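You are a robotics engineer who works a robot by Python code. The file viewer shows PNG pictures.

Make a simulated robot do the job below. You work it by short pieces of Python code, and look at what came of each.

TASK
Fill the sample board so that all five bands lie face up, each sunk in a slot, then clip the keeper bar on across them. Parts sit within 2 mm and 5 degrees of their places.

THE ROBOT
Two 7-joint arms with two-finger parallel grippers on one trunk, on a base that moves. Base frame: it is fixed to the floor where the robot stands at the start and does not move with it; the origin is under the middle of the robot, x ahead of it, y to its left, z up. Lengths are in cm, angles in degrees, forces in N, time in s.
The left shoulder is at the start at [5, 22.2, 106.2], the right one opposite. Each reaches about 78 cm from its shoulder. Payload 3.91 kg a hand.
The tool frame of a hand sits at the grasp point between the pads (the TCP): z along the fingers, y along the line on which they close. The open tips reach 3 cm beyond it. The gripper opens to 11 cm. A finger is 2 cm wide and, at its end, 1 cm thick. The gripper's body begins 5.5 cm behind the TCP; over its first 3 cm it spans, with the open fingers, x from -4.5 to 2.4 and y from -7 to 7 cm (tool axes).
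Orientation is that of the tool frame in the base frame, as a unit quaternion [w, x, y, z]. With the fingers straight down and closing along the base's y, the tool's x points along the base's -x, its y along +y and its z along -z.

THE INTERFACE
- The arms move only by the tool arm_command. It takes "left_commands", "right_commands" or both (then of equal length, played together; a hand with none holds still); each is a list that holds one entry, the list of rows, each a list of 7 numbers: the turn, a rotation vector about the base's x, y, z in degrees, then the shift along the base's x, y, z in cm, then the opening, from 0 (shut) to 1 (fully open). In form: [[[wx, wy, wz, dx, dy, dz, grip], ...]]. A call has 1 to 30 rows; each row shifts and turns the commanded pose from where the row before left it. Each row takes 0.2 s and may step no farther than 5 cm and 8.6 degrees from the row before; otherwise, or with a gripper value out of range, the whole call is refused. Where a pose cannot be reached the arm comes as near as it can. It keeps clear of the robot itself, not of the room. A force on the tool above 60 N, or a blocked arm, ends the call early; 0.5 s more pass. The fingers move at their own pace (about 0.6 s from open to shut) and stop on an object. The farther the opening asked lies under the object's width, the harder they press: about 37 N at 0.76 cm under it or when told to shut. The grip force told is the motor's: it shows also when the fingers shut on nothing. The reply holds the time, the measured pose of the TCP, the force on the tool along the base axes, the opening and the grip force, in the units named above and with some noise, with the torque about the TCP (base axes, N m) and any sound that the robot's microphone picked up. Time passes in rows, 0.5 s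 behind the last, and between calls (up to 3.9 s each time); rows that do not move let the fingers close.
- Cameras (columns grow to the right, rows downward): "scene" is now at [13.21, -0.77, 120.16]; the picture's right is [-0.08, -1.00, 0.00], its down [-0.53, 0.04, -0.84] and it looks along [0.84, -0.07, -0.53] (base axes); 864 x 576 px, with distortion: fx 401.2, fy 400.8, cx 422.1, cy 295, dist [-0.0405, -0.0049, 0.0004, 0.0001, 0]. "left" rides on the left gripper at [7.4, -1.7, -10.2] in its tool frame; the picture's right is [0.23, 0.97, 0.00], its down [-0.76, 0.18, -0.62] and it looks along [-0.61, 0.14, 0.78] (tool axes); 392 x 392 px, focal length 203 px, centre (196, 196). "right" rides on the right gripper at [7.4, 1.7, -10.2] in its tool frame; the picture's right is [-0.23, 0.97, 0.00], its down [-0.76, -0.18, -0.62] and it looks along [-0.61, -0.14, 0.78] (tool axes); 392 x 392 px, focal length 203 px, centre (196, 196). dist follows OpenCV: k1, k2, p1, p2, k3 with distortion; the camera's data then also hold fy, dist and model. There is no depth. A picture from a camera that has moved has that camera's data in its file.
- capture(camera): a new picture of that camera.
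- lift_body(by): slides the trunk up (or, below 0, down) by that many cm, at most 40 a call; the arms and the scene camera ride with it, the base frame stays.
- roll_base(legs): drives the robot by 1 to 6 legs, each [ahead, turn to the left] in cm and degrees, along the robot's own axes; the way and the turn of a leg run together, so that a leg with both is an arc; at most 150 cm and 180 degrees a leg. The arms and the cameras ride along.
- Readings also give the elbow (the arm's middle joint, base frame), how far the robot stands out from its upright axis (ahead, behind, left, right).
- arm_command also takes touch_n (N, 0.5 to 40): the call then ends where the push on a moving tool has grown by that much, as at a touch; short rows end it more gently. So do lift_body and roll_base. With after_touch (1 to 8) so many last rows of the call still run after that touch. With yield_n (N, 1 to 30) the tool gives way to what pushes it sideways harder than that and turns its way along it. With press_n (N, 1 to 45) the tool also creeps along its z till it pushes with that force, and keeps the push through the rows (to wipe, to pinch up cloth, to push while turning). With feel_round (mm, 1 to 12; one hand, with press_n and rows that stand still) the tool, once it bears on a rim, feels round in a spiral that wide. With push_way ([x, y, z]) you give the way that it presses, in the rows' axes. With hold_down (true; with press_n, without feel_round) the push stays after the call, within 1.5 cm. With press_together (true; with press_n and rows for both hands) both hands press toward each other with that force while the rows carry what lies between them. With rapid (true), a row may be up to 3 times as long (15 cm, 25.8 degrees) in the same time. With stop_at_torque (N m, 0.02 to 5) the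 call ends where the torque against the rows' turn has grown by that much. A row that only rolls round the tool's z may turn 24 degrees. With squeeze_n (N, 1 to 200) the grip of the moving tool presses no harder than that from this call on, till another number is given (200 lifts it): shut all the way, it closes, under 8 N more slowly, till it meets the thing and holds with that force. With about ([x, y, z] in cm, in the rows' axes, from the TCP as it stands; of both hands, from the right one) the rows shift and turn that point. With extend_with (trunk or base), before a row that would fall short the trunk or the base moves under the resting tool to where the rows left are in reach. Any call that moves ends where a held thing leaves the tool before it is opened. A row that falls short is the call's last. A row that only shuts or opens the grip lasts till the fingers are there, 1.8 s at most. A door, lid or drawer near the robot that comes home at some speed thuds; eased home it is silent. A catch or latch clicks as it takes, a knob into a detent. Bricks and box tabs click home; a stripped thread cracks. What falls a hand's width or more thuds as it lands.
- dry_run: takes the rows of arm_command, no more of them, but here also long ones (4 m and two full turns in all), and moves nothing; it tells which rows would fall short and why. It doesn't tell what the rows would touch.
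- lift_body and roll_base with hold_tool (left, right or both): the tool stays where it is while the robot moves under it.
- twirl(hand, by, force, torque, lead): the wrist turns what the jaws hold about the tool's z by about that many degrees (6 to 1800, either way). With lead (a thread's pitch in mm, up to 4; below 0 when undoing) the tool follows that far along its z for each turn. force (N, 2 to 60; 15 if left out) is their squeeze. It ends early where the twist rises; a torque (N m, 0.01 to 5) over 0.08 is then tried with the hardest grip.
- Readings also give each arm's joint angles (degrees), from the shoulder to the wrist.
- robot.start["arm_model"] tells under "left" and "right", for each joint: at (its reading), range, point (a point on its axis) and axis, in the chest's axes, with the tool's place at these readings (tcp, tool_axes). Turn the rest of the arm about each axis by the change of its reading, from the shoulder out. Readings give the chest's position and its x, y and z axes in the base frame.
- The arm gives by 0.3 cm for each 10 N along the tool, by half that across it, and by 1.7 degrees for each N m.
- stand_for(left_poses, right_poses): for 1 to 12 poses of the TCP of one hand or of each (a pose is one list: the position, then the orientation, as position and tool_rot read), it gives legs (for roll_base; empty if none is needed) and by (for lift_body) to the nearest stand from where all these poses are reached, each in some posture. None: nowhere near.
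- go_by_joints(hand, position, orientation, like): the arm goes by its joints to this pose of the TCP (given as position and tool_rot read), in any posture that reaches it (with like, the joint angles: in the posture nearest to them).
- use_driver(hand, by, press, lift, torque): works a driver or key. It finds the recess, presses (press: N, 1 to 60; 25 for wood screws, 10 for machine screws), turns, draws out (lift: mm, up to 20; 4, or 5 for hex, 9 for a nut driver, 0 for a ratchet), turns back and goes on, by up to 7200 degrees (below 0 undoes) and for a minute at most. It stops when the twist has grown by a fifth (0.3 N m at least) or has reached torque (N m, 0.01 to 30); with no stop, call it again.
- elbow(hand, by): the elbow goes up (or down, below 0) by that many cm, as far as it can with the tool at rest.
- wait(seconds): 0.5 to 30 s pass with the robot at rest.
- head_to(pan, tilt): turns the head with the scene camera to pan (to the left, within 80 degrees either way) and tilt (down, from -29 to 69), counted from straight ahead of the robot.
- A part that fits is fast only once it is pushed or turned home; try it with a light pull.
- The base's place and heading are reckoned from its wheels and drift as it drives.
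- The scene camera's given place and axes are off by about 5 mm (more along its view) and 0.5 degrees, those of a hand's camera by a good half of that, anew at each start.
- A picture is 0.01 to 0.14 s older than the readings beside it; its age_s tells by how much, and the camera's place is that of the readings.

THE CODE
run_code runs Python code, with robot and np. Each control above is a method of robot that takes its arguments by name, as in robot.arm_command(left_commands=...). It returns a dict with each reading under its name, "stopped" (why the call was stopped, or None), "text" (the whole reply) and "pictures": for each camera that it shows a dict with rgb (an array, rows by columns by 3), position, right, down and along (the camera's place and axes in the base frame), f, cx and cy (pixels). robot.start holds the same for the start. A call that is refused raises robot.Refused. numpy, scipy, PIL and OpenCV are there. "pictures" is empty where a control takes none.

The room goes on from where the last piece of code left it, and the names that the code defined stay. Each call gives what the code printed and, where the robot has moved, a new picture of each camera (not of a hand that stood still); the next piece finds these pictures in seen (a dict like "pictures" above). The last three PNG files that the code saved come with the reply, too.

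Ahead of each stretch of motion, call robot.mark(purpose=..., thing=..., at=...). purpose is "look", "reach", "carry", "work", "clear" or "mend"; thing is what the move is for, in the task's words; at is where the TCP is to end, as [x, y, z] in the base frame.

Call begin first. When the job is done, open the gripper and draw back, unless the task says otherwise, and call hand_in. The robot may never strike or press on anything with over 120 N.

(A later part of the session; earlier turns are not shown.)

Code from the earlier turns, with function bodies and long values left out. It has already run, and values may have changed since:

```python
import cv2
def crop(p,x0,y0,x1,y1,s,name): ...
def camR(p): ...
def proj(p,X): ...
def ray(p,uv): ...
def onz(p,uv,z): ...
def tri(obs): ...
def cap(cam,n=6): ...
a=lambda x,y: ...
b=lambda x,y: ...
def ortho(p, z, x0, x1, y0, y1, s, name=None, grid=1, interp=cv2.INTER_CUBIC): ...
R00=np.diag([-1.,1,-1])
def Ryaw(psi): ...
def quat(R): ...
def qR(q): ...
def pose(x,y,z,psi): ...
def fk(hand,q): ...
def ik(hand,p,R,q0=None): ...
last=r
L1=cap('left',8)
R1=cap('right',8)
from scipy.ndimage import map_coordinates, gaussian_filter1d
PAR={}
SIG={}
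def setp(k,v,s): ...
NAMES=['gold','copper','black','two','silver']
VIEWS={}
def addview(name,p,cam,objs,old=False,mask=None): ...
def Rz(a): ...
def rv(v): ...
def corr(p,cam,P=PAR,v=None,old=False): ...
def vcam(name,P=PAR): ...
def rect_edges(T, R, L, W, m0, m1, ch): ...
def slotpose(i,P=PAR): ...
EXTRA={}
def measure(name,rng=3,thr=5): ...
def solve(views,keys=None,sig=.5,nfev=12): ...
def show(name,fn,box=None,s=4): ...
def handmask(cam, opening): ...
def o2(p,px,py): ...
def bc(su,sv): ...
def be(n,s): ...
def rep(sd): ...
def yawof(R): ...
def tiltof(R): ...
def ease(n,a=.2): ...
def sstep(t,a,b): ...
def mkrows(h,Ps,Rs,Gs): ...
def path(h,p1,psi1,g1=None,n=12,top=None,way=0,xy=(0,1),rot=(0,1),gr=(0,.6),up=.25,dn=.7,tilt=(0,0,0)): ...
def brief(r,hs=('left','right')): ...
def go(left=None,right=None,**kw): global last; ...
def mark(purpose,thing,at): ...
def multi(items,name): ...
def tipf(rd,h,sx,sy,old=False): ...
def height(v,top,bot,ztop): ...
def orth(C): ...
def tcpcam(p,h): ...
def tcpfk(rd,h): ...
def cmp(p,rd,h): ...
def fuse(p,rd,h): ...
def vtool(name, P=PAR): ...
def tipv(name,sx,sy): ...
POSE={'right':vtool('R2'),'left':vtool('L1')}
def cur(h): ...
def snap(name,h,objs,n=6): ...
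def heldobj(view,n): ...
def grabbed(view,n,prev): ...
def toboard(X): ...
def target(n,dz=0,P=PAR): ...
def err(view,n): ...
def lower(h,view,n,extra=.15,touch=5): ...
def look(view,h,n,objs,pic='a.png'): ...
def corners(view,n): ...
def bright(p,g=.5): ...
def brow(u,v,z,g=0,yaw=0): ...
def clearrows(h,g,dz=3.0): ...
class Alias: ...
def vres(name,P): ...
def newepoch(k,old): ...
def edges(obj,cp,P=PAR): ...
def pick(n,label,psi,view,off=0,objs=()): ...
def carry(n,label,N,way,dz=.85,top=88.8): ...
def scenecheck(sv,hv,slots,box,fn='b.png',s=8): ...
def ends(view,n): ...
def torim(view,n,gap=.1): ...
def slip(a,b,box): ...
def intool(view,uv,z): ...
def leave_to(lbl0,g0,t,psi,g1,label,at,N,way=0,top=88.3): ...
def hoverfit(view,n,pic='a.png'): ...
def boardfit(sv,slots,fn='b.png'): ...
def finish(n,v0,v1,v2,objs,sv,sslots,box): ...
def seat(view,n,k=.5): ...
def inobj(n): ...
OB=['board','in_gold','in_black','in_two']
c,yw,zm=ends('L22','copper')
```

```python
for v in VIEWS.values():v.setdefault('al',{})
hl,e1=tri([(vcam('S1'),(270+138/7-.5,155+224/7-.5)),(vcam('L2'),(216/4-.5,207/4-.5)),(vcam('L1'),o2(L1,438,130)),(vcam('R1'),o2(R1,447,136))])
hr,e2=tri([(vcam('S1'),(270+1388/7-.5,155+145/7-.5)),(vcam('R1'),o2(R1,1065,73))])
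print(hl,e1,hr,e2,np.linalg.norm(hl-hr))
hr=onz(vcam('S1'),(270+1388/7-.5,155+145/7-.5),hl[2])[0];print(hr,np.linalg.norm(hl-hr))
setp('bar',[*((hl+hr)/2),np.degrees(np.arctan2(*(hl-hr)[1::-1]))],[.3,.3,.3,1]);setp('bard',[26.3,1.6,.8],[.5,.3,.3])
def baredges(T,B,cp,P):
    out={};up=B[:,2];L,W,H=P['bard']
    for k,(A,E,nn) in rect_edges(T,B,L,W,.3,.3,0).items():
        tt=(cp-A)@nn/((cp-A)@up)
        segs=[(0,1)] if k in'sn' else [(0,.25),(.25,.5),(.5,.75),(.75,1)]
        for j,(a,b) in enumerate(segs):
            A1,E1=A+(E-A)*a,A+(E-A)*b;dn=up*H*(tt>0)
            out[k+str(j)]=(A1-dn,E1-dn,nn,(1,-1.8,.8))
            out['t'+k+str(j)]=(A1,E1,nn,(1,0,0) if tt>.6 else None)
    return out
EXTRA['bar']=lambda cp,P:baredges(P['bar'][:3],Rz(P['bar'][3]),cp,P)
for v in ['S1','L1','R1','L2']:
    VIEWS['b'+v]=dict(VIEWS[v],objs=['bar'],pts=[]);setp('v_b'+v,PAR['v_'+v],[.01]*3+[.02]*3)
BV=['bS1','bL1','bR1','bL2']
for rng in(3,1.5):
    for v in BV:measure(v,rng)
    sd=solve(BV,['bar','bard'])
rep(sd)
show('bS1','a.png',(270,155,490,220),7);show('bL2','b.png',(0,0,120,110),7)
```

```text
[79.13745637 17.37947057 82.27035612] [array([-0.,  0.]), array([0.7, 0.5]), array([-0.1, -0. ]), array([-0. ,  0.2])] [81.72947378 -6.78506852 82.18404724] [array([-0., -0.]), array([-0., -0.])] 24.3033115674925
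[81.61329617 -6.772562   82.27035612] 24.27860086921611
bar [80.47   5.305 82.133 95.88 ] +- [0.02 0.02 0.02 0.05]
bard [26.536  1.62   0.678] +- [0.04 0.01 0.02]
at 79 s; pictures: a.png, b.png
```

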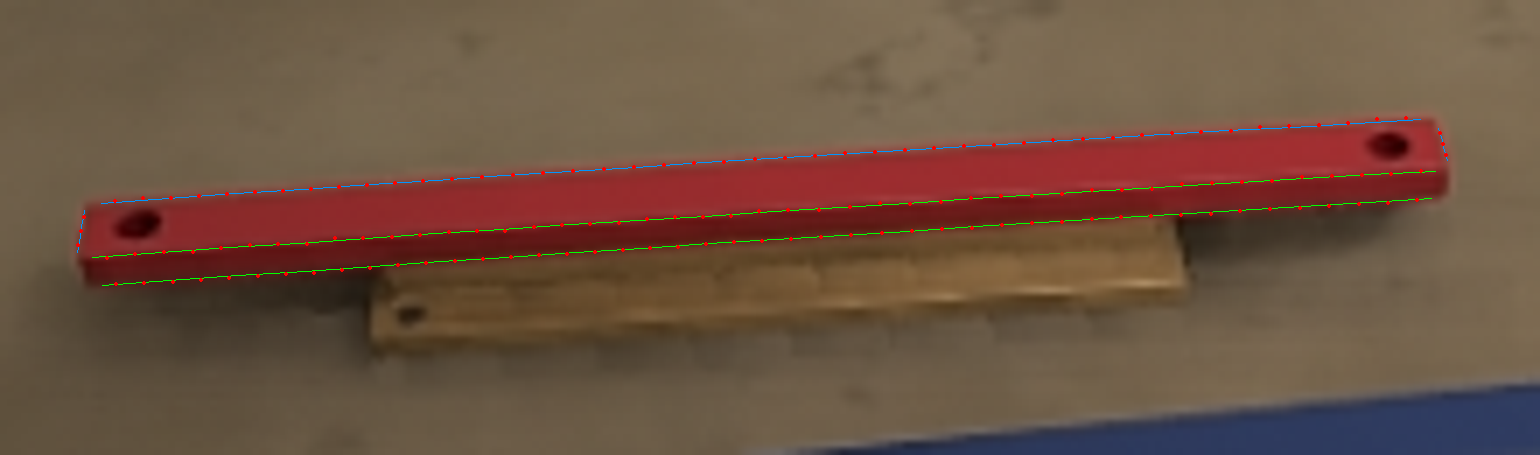

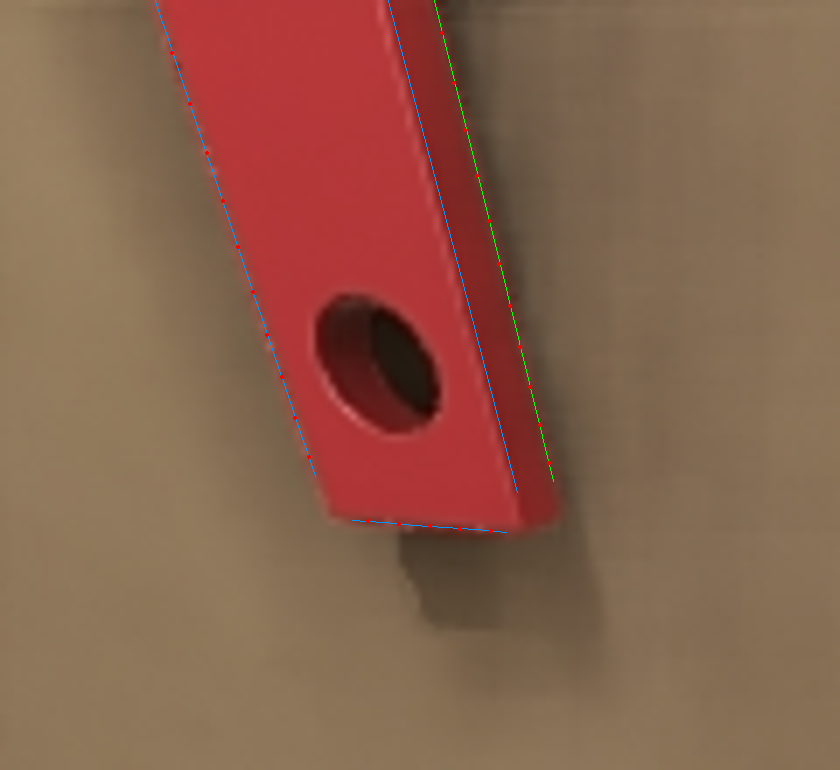

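```python
b=PAR['bar']
leave_to('copper band',.215,[b[0],b[1],b[2]+5],b[3],.28,'keeper bar',[b[0],b[1],b[2]+2.4],16)
snap('L24','left',['bar'])
for rng in(5,1.5):measure('L24',rng);sd=solve(BV+['L24'],['v_L24','bar','bard'])
rep(sd);POSE['left']=vtool('L24');print(POSE['left'][0]);show('L24','a.png',(0,0,392,260),3)
boardfit('S17',[])
```

```text
every row is in reach
t 80.4 stopped: None
left [64.69, -4.89, 87.41] yaw 8.02 tilt [-0.01  0.11] F [-0.8, 0.1, -0.4] T [0.01, -0.02, -0.04] open 2.33 grip 0.0 q [95.1, 6.5, -95.1, 89.4, -84.8, 85.6, -89.0]
left joints allow a turn about the tool's z of: [80.0, -290.0]
chest position: [24.26, -0.08, 106.07]
t 83.6 stopped: None
left [80.34, 5.33, 86.96] yaw 95.75 tilt [-0.02  0.32] F [-0.3, 0.6, 0.0] T [-0.03, -0.05, 0.02] open 2.95 grip 0.1 q [93.4, 8.9, -97.3, 55.1, -83.1, 86.6, -38.2]
left joints allow a turn about the tool's z of: [130.0, -210.0]
chest position: [24.26, -0.08, 106.07]
L24 [80.42  5.31 86.96] 95.82 [-0.08  0.29]
v_L24 [-0.014  0.042 -0.058  0.001 -0.063  0.043] +- [0.03 0.06 0.06 0.1  0.08 0.08]
bar [80.477  5.306 82.133 95.894] +- [0.02 0.02 0.02 0.05]
bard [26.536  1.581  0.707] +- [0.04 0.01 0.02]
[80.44502615  5.31679932 87.03254795]
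board moved [-0.002  0.003 -0.023]
at 84 s; pictures: scene, left, a.png, b.png
```

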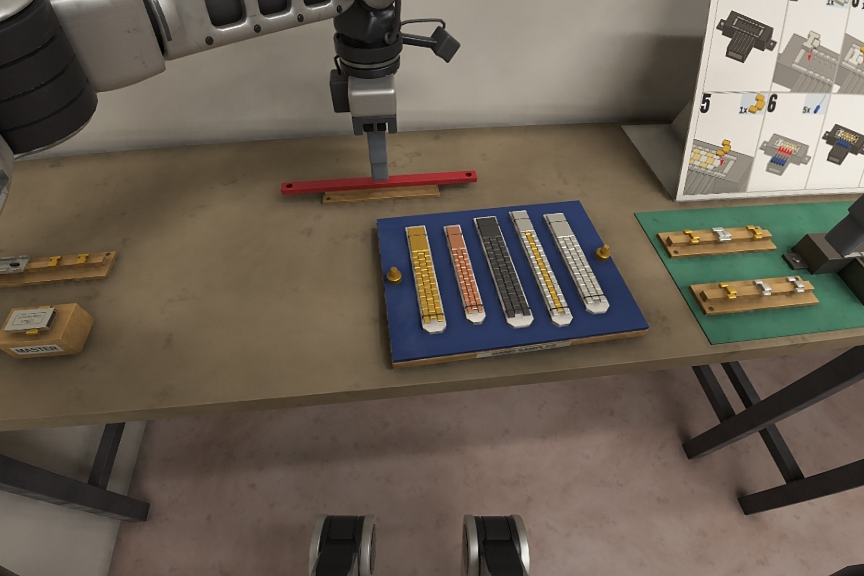

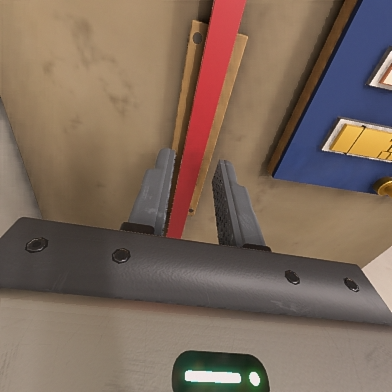

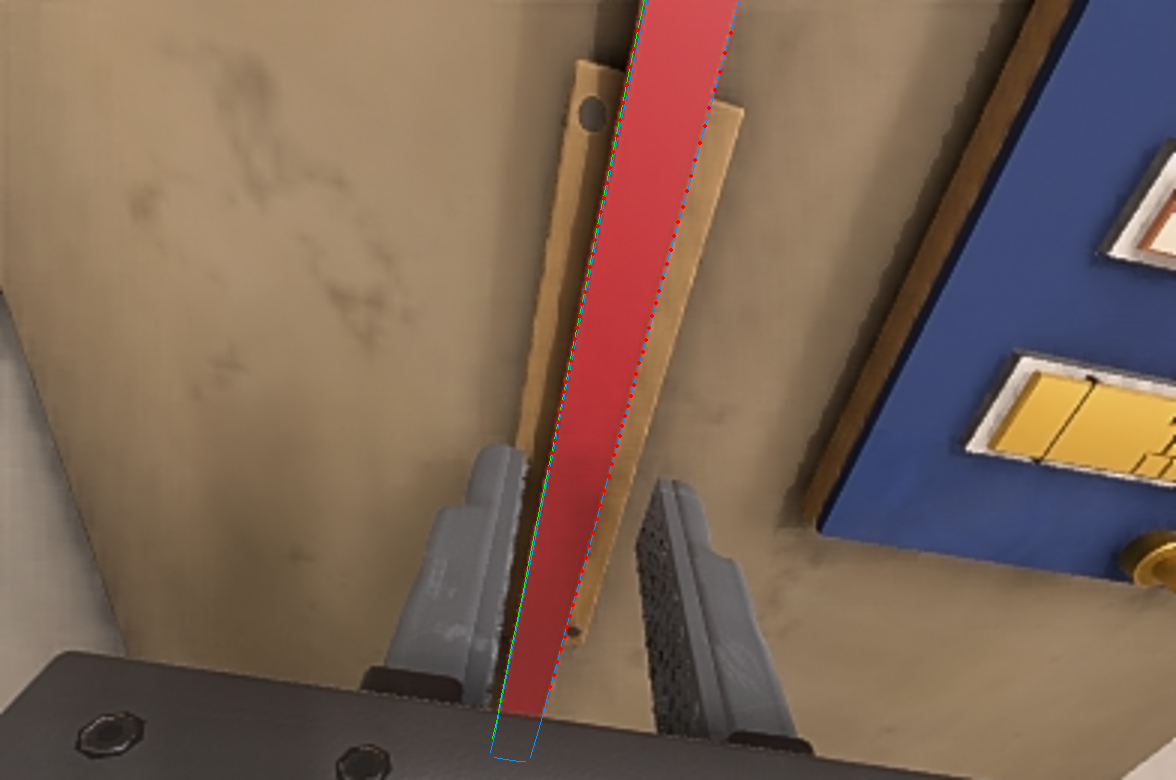

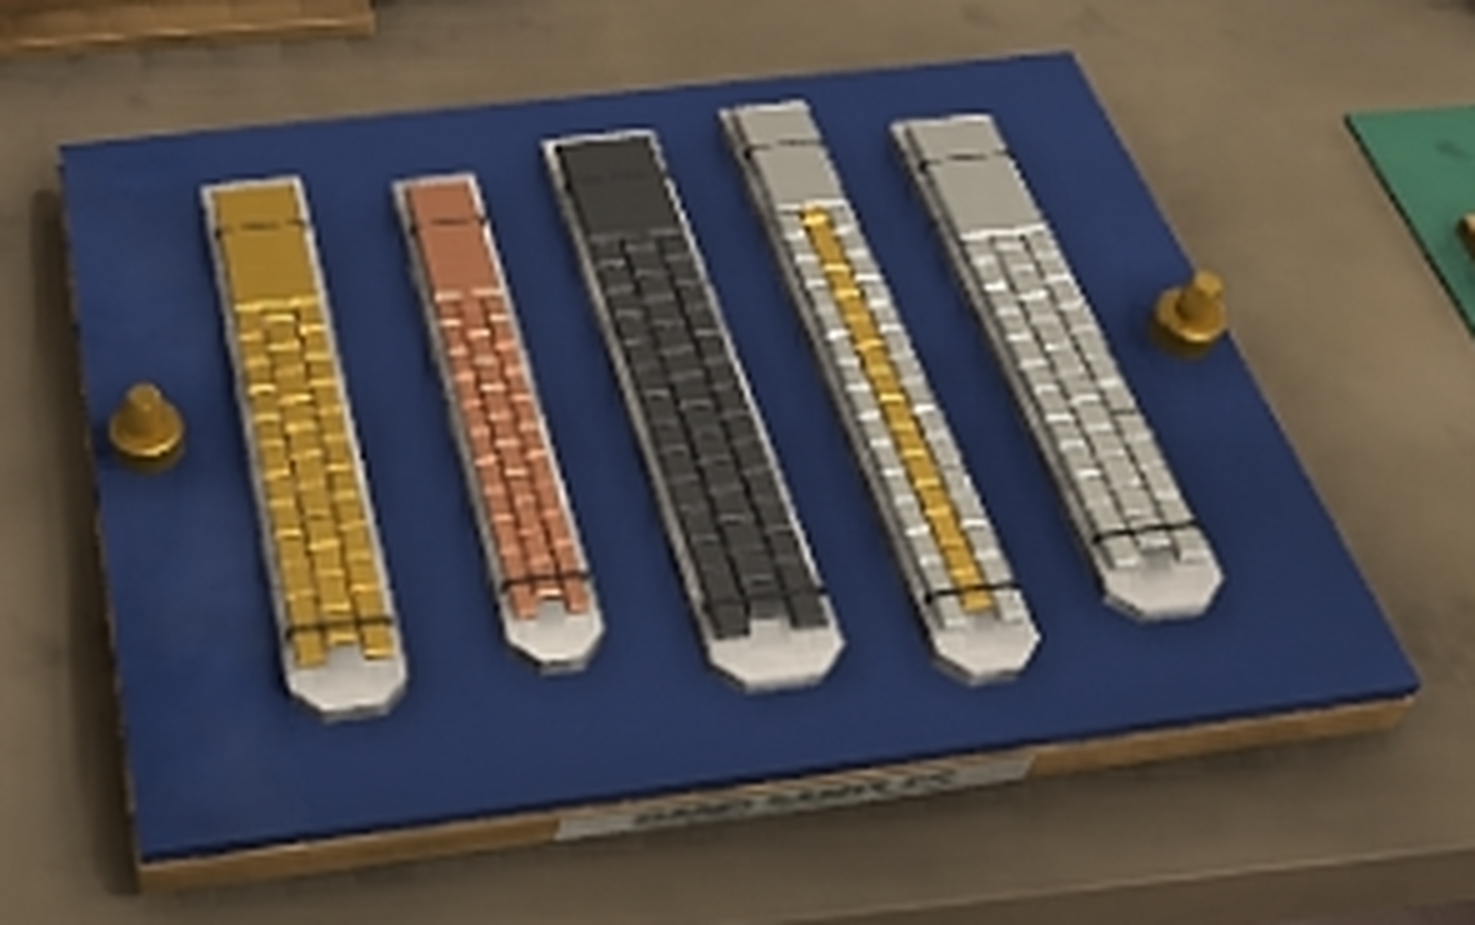

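```python
def endheights(view):
    c=vcam(view);im=VIEWS[view]['p']['rgb']@np.array([.5,.4,.1]);res=[]
    for i,n in enumerate(NAMES):
        T,a=slotpose(i);L=PAR['d_'+n][0];o=[]
        for s,w in((-1,.7),(1,.25)):
            zs=np.arange(.1,1.2,.01)
            pr=np.array([map_coordinates(im,proj(c,[T+Rz(a)@[s*L/2,y,z] for y in np.linspace(-w,w,9)]).T[::-1],order=1).mean() for z in zs])
            g=gaussian_filter1d(pr,8,order=1,mode='nearest')*s;o.append(round(zs[np.argmax(g)],2))
        print(n,'top above board at square, round end',o);res+=o
    return res
solve(['S17'],['v_S17']);hs=endheights('S17')
assert max(hs)<.62
VIEWS['L24']['objs']=['bar','board','in_gold']
for rng in(3,1.5):measure('L24',rng);sd=solve(BV+['L24'],['v_L24','bar','bard'])
rep(sd);POSE['left']=vtool('L24')
b=PAR['bar'];t=np.array([b[0],b[1],b[2]+2.42]);mark('reach','keeper bar',t)
r_=go(left=path('left',t,b[3],n=5,xy=(0,.7),rot=(0,.6)),touch_n=8)
snap('L25a','left',['bar','board','in_gold']);SIG['v_L25a'][:3]=.1
for rng in(4,1.5):measure('L25a',rng);sd=solve(BV+['L24','L25a'],['v_L25a','v_L24','bar','bard'])
rep(sd);tt,R=vtool('L25a');print('bar in tool',(R.T@(PAR['bar'][:3]-tt)).round(3),yawof(R),tiltof(R));show('L25a','a.png',(0,0,392,260),3)
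```

```text
gold top above board at square, round end [np.float64(0.53), np.float64(0.43)]
copper top above board at square, round end [np.float64(0.55), np.float64(0.44)]
black top above board at square, round end [np.float64(0.49), np.float64(0.25)]
two top above board at square, round end [np.float64(0.46), np.float64(0.41)]
silver top above board at square, round end [np.float64(0.4), np.float64(0.25)]
v_L24 [ 0.004 -0.036 -0.108  0.058 -0.038  0.025] +- [0.03 0.03 0.05 0.09 0.08 0.07]
bar [80.48   5.306 82.131 95.904] +- [0.02 0.02 0.02 0.05]
bard [26.538  1.58   0.708] +- [0.04 0.01 0.02]
t 85.2 stopped: None
left [80.4, 5.44, 84.54] yaw 95.68 tilt [-0.15 -0.33] F [-0.2, -0.7, 1.1] T [0.0, -0.02, 0.0] open 2.95 grip 0.0 q [92.1, 9.4, -100.2, 56.3, -82.9, 82.8, -37.7]
left joints allow a turn about the tool's z of: [130.0, -210.0]
chest position: [24.26, -0.09, 106.07]
L25a [80.36  5.46 84.48] 95.72 [-0.13 -0.28]
v_L25a [-0.011 -0.011 -0.141  0.011 -0.038  0.041] +- [0.03 0.03 0.06 0.09 0.08 0.07]
v_L24 [-0.002 -0.042 -0.093  0.05  -0.031  0.022] +- [0.03 0.03 0.05 0.09 0.08 0.07]
bar [80.483  5.306 82.128 95.922] +- [0.02 0.02 0.02 0.04]
bard [26.539  1.575  0.71 ] +- [0.04 0.01 0.01]
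bar in tool [ 0.066 -0.051  2.452] 95.66133938487535 [-1.43916837e-01 -2.89115396e-01  5.62433523e-16]
at 85 s; pictures: scene, left, a.png
```

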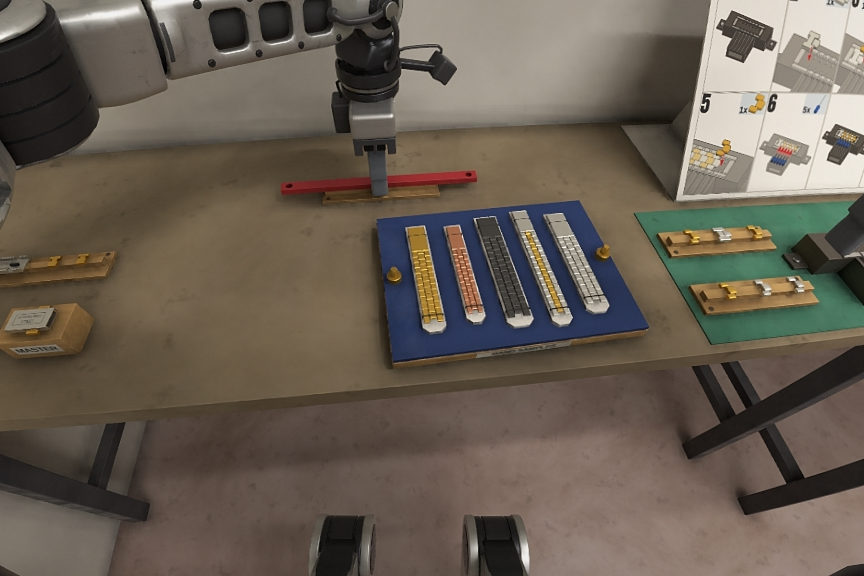

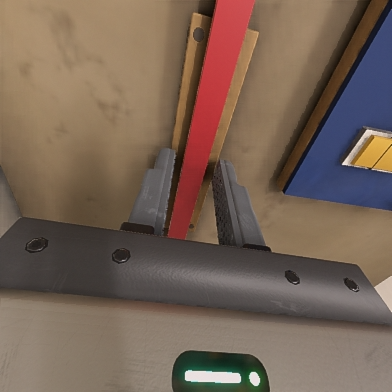

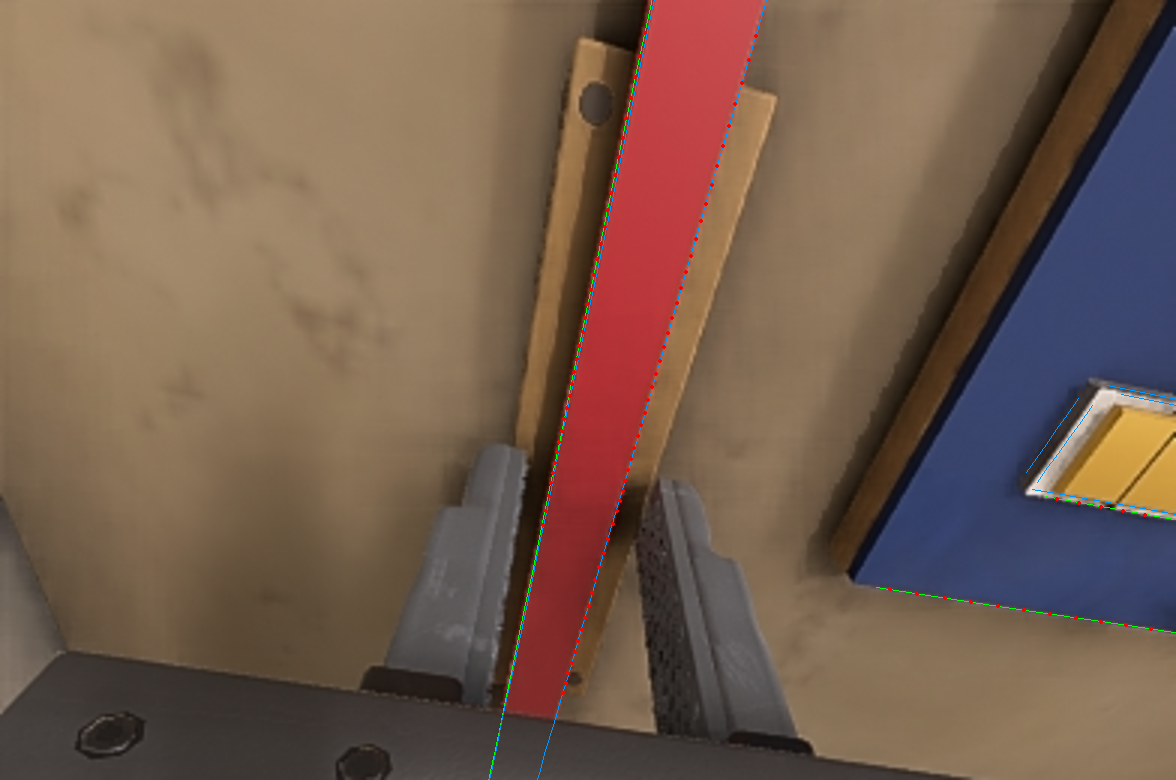

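```python
go(left=[[0,0,0,0,0,0,0]],squeeze_n=200)
assert 1.35<last['left_opening']<1.7
def barpose(view,P=PAR):
    t,R=vtool(view,P);h=P['h_bar'];return t+R@h[:3],R@R00@Rz(h[3])@rv([h[4],h[5],0])
def heldbar(view):
    EXTRA['held_'+view]=lambda cp,P:baredges(*barpose(view,P),cp,P);return 'held_'+view
snap('L25','left',['board','in_gold']);SIG['v_L25'][:3]=.1
setp('h_bar',[.066,0,2.44,0,0,0],[.06,.05,.06,.3,.3,.4]);VIEWS['L25']['objs'].append(heldbar('L25'))
addview('S18',cap('scene'),'scene',['board','held_L25']);PAR['v_S18']=PAR['v_S17'].copy()
for rng in(4,1.5):
    measure('L25',rng);measure('S18',min(rng,2));sd=solve(['L25','S18'],['v_L25','v_S18','h_bar'])
rep(sd);POSE['left']=vtool('L25');setp('h_bar',PAR['h_bar'],[.04,.03,.05,.3,.3,.3])
def bartarget(dz):
    h=PAR['h_bar'];a=PAR['board'][2];R=Rz(a+90)@(R00@Rz(h[3])@rv([h[4],h[5],0])).T
    return np.r_[PAR['board'][:2],PAR['zb'][0]+.77+PAR['bard'][2]+dz]+Rz(a)@[-.025,0,0]-R@h[:3],R
t,R=bartarget(1.5);print(t,yawof(R),tiltof(R))
N=13;rows=path('left',t,yawof(R),n=N,top=89.2,xy=(2/N,1-2/N),rot=(3/N,1-3/N),up=4/N,dn=1-4/N,tilt=tiltof(R))
d=robot.dry_run(left_commands=[rows])['text'];print(d);assert d.startswith('every')
mark('carry','keeper bar',bartarget(0)[0]);go(left=rows)
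def barlook(lv,sv):
    snap(lv,'left',['in_two','in_silver','in_black']);SIG['v_'+lv][:3]=.1;VIEWS[lv]['objs'].append(heldbar(lv))
    addview(sv,cap('scene',8),'scene',['board','held_'+lv]);PAR['v_'+sv]=PAR['v_S17'].copy()
    for v in(lv,sv):
        I=VIEWS[v]['p']['rgb'];red=cv2.dilate(((I[...,0]>1.9*I[...,1])&(I[...,0]>50)).astype(np.uint8),np.ones((9,9),np.uint8))>0
        VIEWS[v]['omask']={o:red for o in VIEWS[v]['objs'] if o[:4]!='held'}
    for rng in(4,2,1.5):
        measure(lv,rng);measure(sv,min(rng,2.5));sd=solve([lv,sv],['v_'+lv,'v_'+sv,'h_bar'])
    rep(sd);POSE['left']=vtool(lv);T,B=barpose(lv)
    E=np.array([toboard(T+B@[s*12.15,0,-PAR['bard'][2]])[0]-[-.025,s*12.15,0] for s in(1,-1)]);print('hole bottoms, left/right (u,v,z)\n',E.round(3))
    show(lv,'a.png',(0,0,392,260),3);show(sv,'b.png',(365,205,640,345),6)
    multi([(VIEWS[sv]['p'],(372,245,422,295),14),(VIEWS[sv]['p'],(580,222,630,272),14)],'c.png');return E
E=barlook('L26','S19')
```

```text
t 85.8 stopped: None
left [80.39, 5.45, 84.51] yaw 95.68 tilt [-0.15 -0.33] F [0.3, -0.3, 0.0] T [0.0, 0.0, -0.06] open 1.48 grip 37.0 q [92.1, 9.4, -100.1, 56.3, -83.0, 82.7, -37.7]
left_mean force: [-0.14, 0.11, 0.38]
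right_mean force: [-0.19, 0.07, -0.01]
left joints allow a turn about the tool's z of: [130.0, -210.0]
chest position: [24.26, -0.09, 106.07]
L25 [80.36  5.46 84.45] 95.71 [-0.14 -0.28]
v_L25 [-0.016 -0.001 -0.141  0.008 -0.011 -0.012] +- [0.06 0.03 0.05 0.09 0.1  0.09]
v_S18 [-0.005 -0.005  0.014  0.004  0.004 -0.02 ] +- [0.03 0.03 0.02 0.04 0.04 0.05]
h_bar [ 0.074  0.036  2.439  0.226 -0.09  -0.148] +- [0.04 0.01 0.04 0.07 0.27 0.13]
[65.22508237 -9.23515836 87.34645483] 97.94741653210139 [-1.58913714e-01  6.80989312e-02 -1.06944712e-14]
every row is in reach
t 88.9 stopped: None
left [65.09, -9.15, 87.32] yaw 97.95 tilt [0.15 0.17] F [0.0, 0.2, -0.7] T [-0.01, 0.02, 0.04] open 1.48 grip 37.3 q [97.0, -2.5, -97.7, 79.7, -81.5, 83.6, -0.7]
left joints allow a turn about the tool's z of: [170.0, -190.0]
chest position: [24.26, -0.09, 106.07]
L26 [65.1  -9.21 87.34] 97.96 [0.14 0.13]
v_L26 [ 0.013  0.029 -0.082 -0.041 -0.072  0.069] +- [0.03 0.02 0.02 0.09 0.08 0.06]
v_S19 [-0.01  -0.004  0.005  0.008 -0.011 -0.02 ] +- [0.03 0.03 0.03 0.04 0.04 0.05]
h_bar [ 0.101  0.047  2.397  0.267 -0.373 -0.186] +- [0.02 0.01 0.03 0.07 0.26 0.12]
hole bottoms, left/right (u,v,z)
 [[-0.112  0.013  2.471]
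 [-0.129  0.013  2.305]]
at 89 s; pictures: scene, left, a.png, b.png, c.png
```

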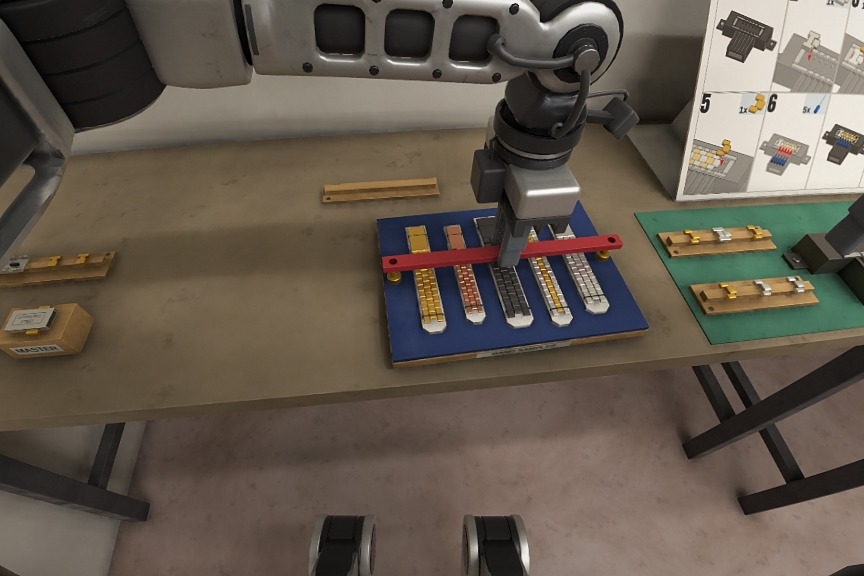

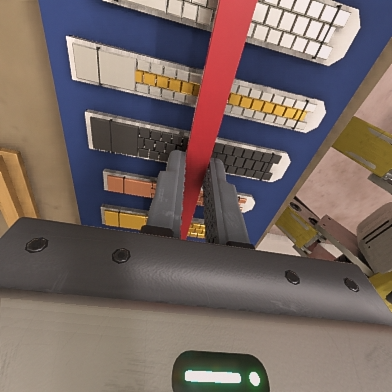

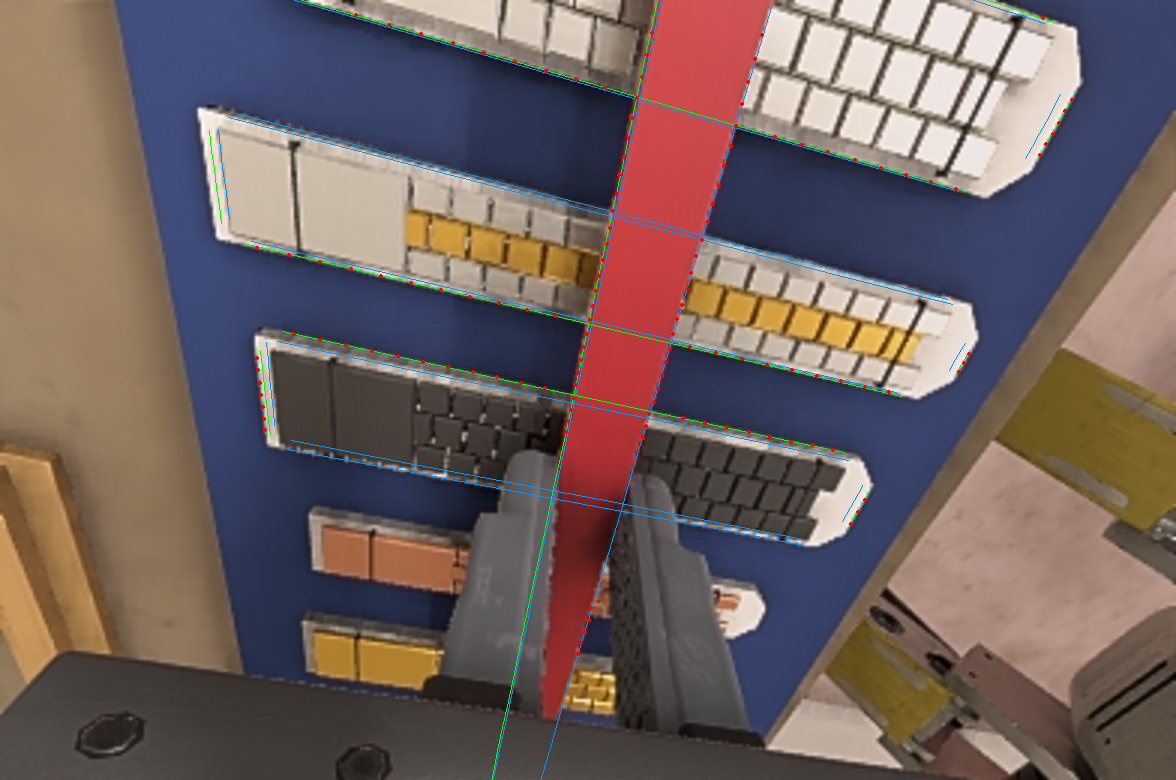

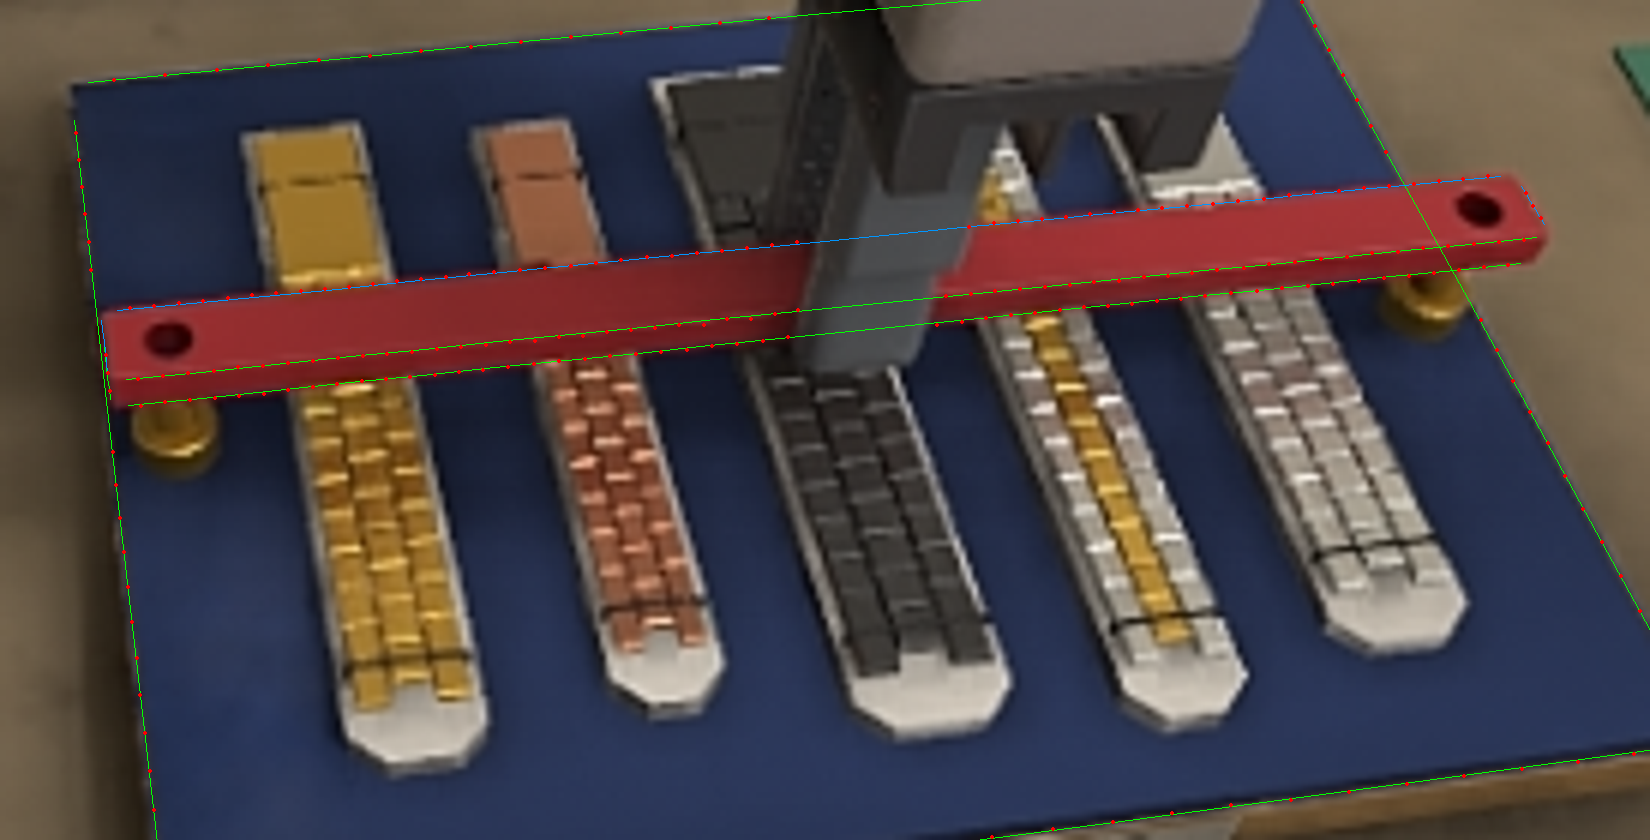

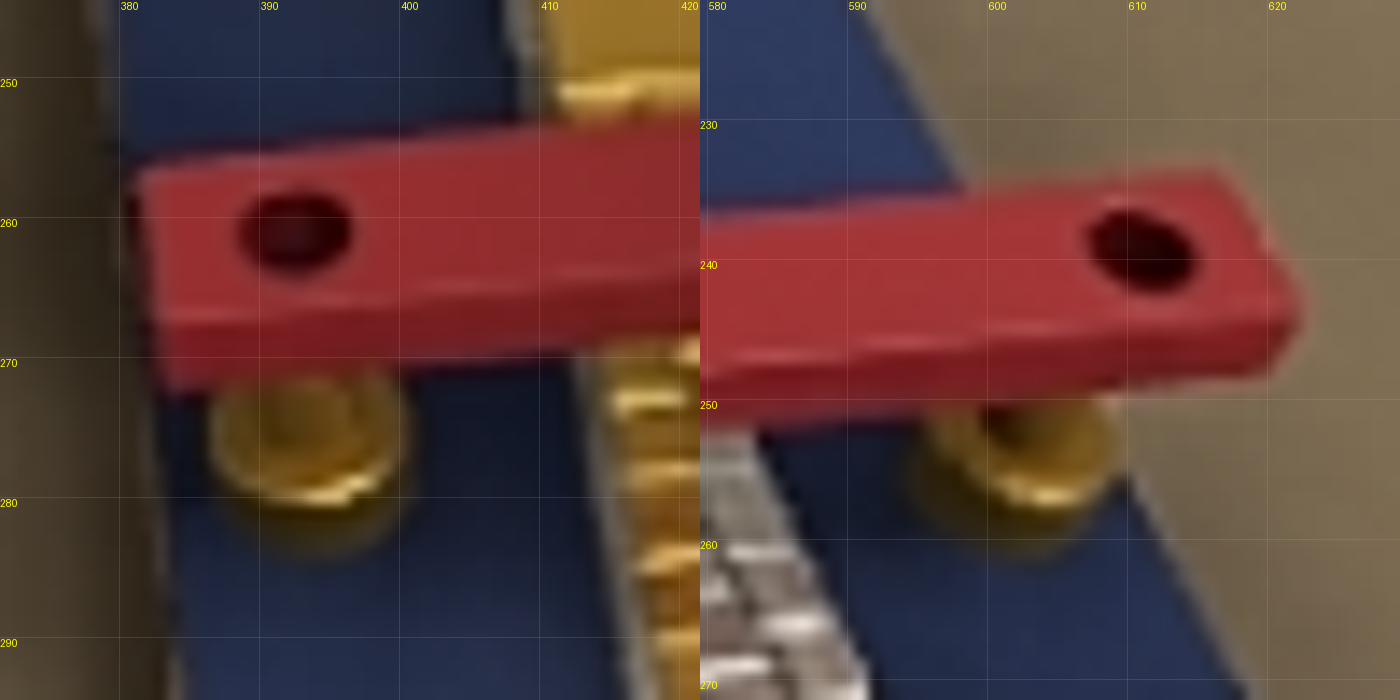

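```python
VIEWS['L26']['objs']+=['board','in_copper','in_gold']
red=VIEWS['L26']['omask']['in_two'];VIEWS['L26']['omask']={o:red for o in VIEWS['L26']['objs'] if o[:4]!='held'}
for v in('L20','L21','L22'):VIEWS[v]['objs']=['board','in_gold','in_black','in_two','in_silver']
for n in NAMES:SIG['i_'+n]=np.array([.06,.05,.3,.2,1.])
VS=['L9','L10','L14','L16','L20','L21','L22','L26']
for rng in(3.5,1.5):
    for v in VS:measure(v,rng if v=='L26' else 1.5)
    sd=solve(VS+['S19'],['v_'+v for v in VS]+['v_S19','h_bar']+['i_'+n for n in NAMES])
rep({k:v for k,v in sd.items() if k[0]!='v' or k=='v_L26'})
T,B=barpose('L26');E=np.array([toboard(T+B@[s*12.15,0,-PAR['bard'][2]])[0]-[-.025,s*12.15,0] for s in(1,-1)]);print(E.round(3))
for uv,s in(((392.6,261.1),1),((611,239.4),-1)):print(toboard(onz(vcam('S19'),uv,(T+B@[s*12.15,0,0])[2])).round(3))
show('L26','a.png',(0,0,392,260),4)
```

```text
v_L26 [ 0.038 -0.002  0.036 -0.077  0.006  0.038] +- [0.03 0.02 0.01 0.07 0.07 0.06]
h_bar [ 0.128  0.023  2.272  0.21  -0.225 -0.201] +- [0.03 0.01 0.02 0.07 0.26 0.12]
i_gold [-0.025 -0.     0.018  0.466  0.199] +- [0.01 0.05 0.29 0.11 0.85]
i_copper [-0.034 -0.     0.003  0.491  0.454] +- [0.04 0.05 0.3  0.05 0.75]
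i_black [ 0.019 -0.006  0.245  0.464  0.078] +- [0.01 0.   0.05 0.01 0.12]
i_two [-0.005  0.008  0.15   0.474  0.459] +- [0.04 0.01 0.16 0.03 0.53]
i_silver [ 0.024 -0.053  0.065  0.44   0.247] +- [0.01 0.01 0.09 0.02 0.15]
[[-0.149  0.032  2.498]
 [-0.159  0.032  2.315]]
[[-0.158 12.161  3.208]]
[[ -0.151 -12.179   3.025]]
at 89 s; pictures: a.png
```

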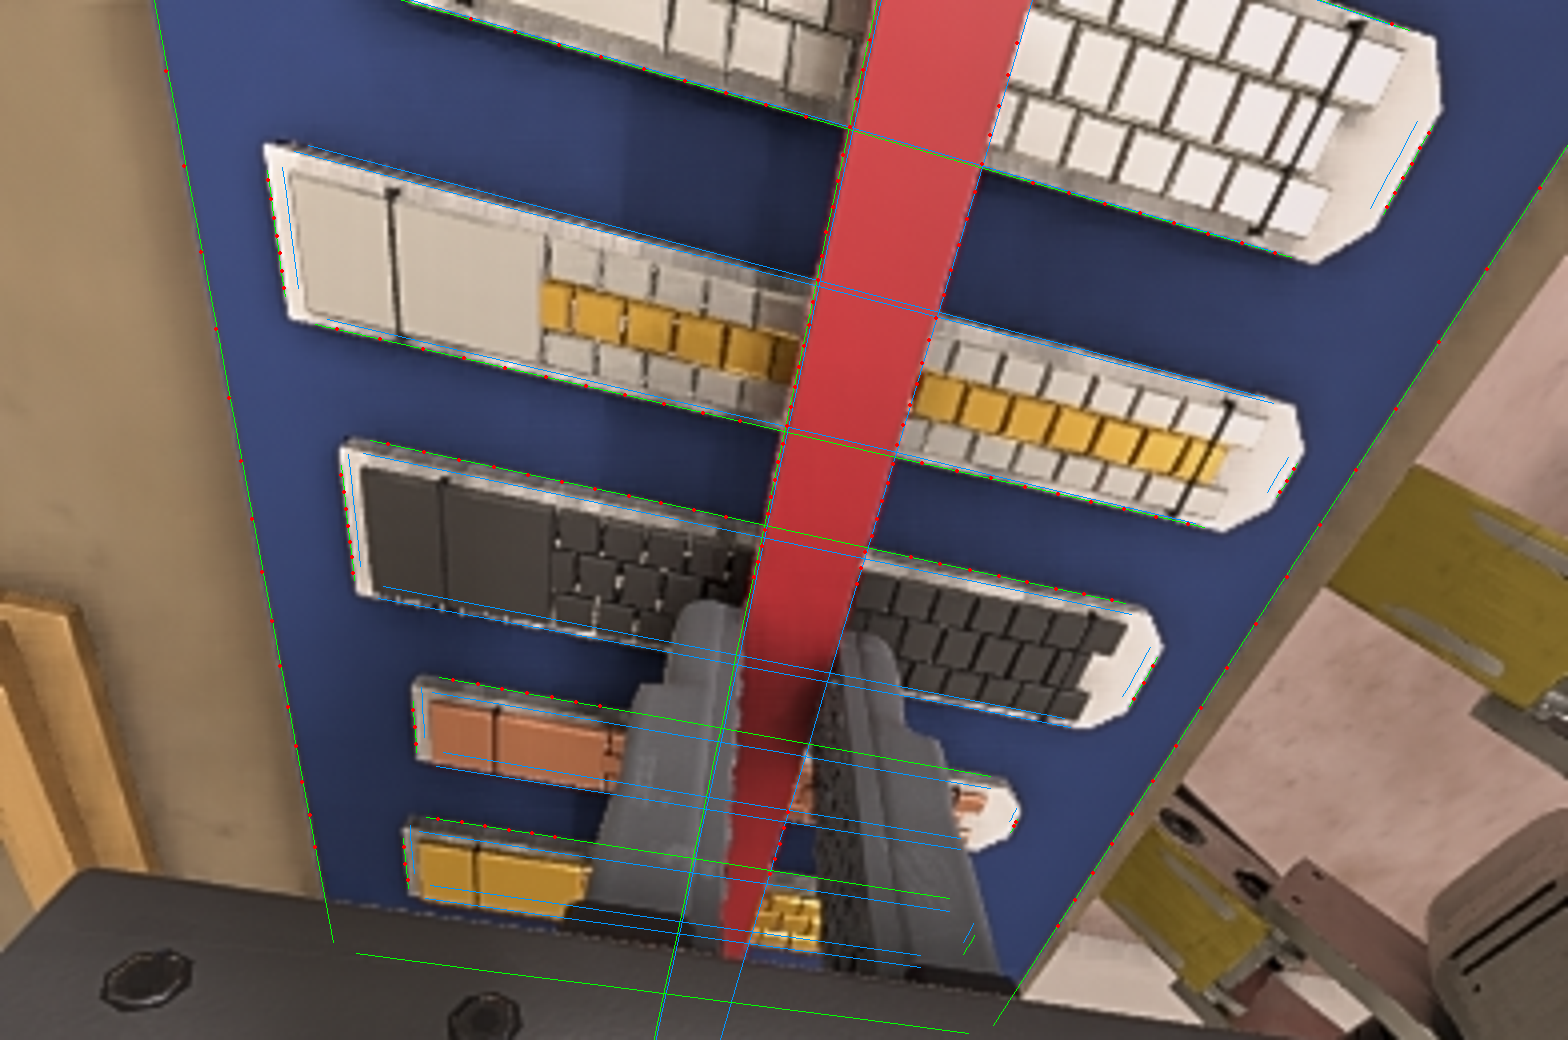

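```python
setp('h_bar',PAR['h_bar'],[.04,.03,.05,.3,.3,.3])
def barlook(lv,sv):
    snap(lv,'left',['board']+['in_'+n for n in NAMES]);SIG['v_'+lv][:3]=.1;VIEWS[lv]['objs'].append(heldbar(lv))
    addview(sv,cap('scene',8),'scene',['board','held_'+lv]);PAR['v_'+sv]=PAR['v_S17'].copy()
    for v in(lv,sv):
        I=VIEWS[v]['p']['rgb'];red=cv2.dilate(((I[...,0]>1.9*I[...,1])&(I[...,0]>50)).astype(np.uint8),np.ones((9,9),np.uint8))>0
        VIEWS[v]['omask']={o:red for o in VIEWS[v]['objs'] if o[:4]!='held'}
    for rng in(4,2,1.5):
        measure(lv,rng);measure(sv,min(rng,2.5));sd=solve([lv,sv],['v_'+lv,'v_'+sv,'h_bar'])
    rep(sd);POSE['left']=vtool(lv);T,B=barpose(lv)
    E=np.array([toboard(T+B@[s*12.15,0,-PAR['bard'][2]])[0]-[-.025,s*12.15,0] for s in(1,-1)]);print('hole bottoms, left/right (u,v,z)\n',E.round(3))
    multi([(VIEWS[sv]['p'],(372,245,422,295),14),(VIEWS[sv]['p'],(580,222,630,272),14)],'c.png');return E
row=brow(.09,-.015,-.3);row[:3]=[float(x) for x in Rz(PAR['board'][2])@[-.25,0,0]]
go(left=[row],touch_n=5)
E=barlook('L27','S20')
```

```text
t 89.5 stopped: None
left [65.24, -9.14, 87.12] yaw 97.87 tilt [-0.26  0.23] F [0.2, -0.3, -1.0] T [-0.02, 0.0, -0.01] open 1.48 grip 37.0 q [96.6, -2.1, -97.8, 79.7, -81.8, 83.0, -0.9]
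left joints allow a turn about the tool's z of: [170.0, -190.0]
chest position: [24.26, -0.08, 106.07]
L27 [65.28 -9.17 87.06] 97.94 [-0.31  0.17]
v_L27 [ 0.025  0.006  0.061 -0.028  0.016 -0.074] +- [0.03 0.02 0.01 0.06 0.06 0.05]
v_S20 [-0.007 -0.004  0.005  0.012 -0.004 -0.001] +- [0.03 0.03 0.03 0.04 0.04 0.05]
h_bar [ 0.139  0.025  2.26   0.228 -0.309 -0.21 ] +- [0.02 0.01 0.02 0.07 0.26 0.12]
hole bottoms, left/right (u,v,z)
 [[0.025 0.025 2.109]
 [0.05  0.025 2.127]]
at 90 s; pictures: scene, c.png
```

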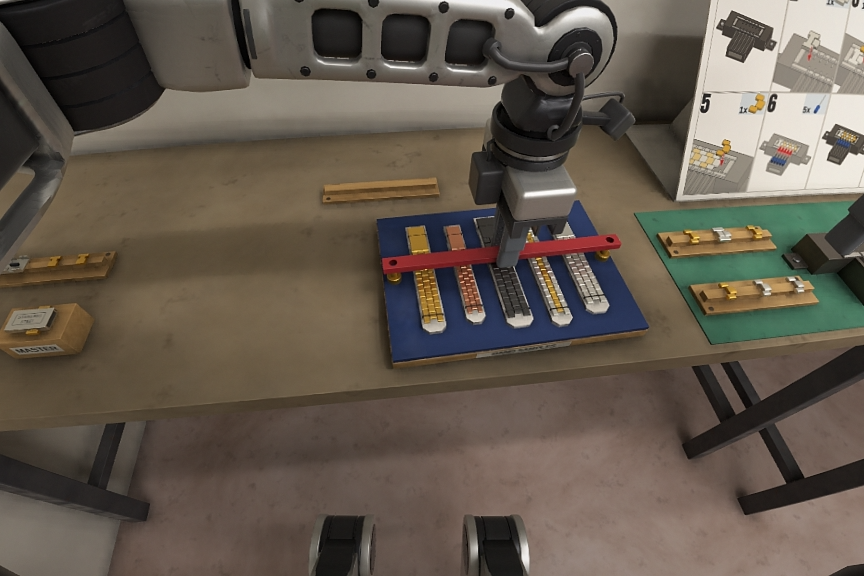

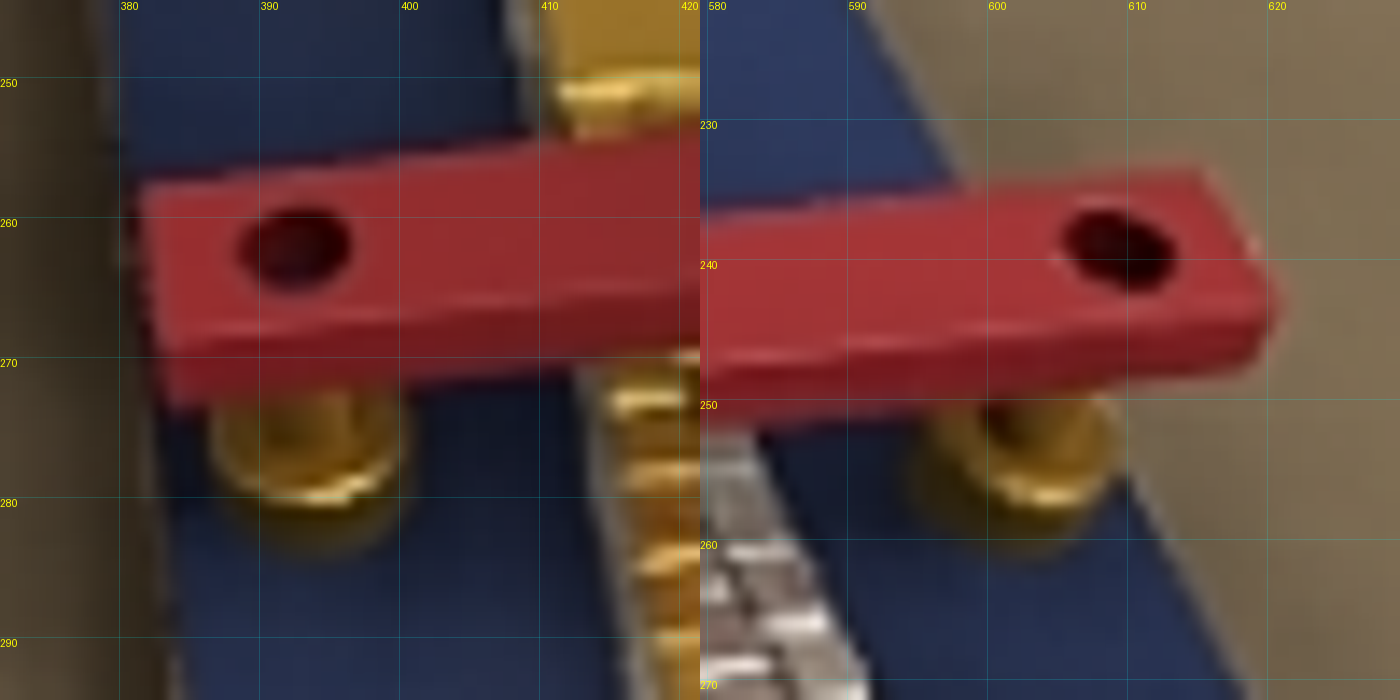

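```python
go(left=[brow(0,0,-.2)]*7,touch_n=5)
E=barlook('L28','S21')
```

```text
t 91.4 stopped: None
left [65.06, -9.23, 85.71] yaw 98.03 tilt [-0.31 -0.18] F [-2.5, -0.3, 1.0] T [0.12, -0.12, 0.03] open 1.48 grip 37.1 q [95.5, -2.3, -98.9, 79.8, -83.1, 81.8, -0.5]
left joints allow a turn about the tool's z of: [170.0, -190.0]
chest position: [24.24, -0.08, 106.07]
heard: snap
L28 [65.13 -9.23 85.71] 98.05 [-0.3  -0.21]
v_L28 [-0.075  0.056 -0.025 -0.093 -0.01  -0.02 ] +- [0.02 0.02 0.01 0.06 0.06 0.05]
v_S21 [-0.007 -0.004  0.006 -0.004 -0.006 -0.   ] +- [0.03 0.03 0.03 0.04 0.04 0.05]
h_bar [ 0.134  0.021  2.265  0.114 -0.292 -0.274] +- [0.02 0.01 0.02 0.07 0.26 0.12]
hole bottoms, left/right (u,v,z)
 [[0.001 0.016 0.881]
 [0.004 0.016 0.862]]
at 91 s; pictures: scene, left, c.png
```

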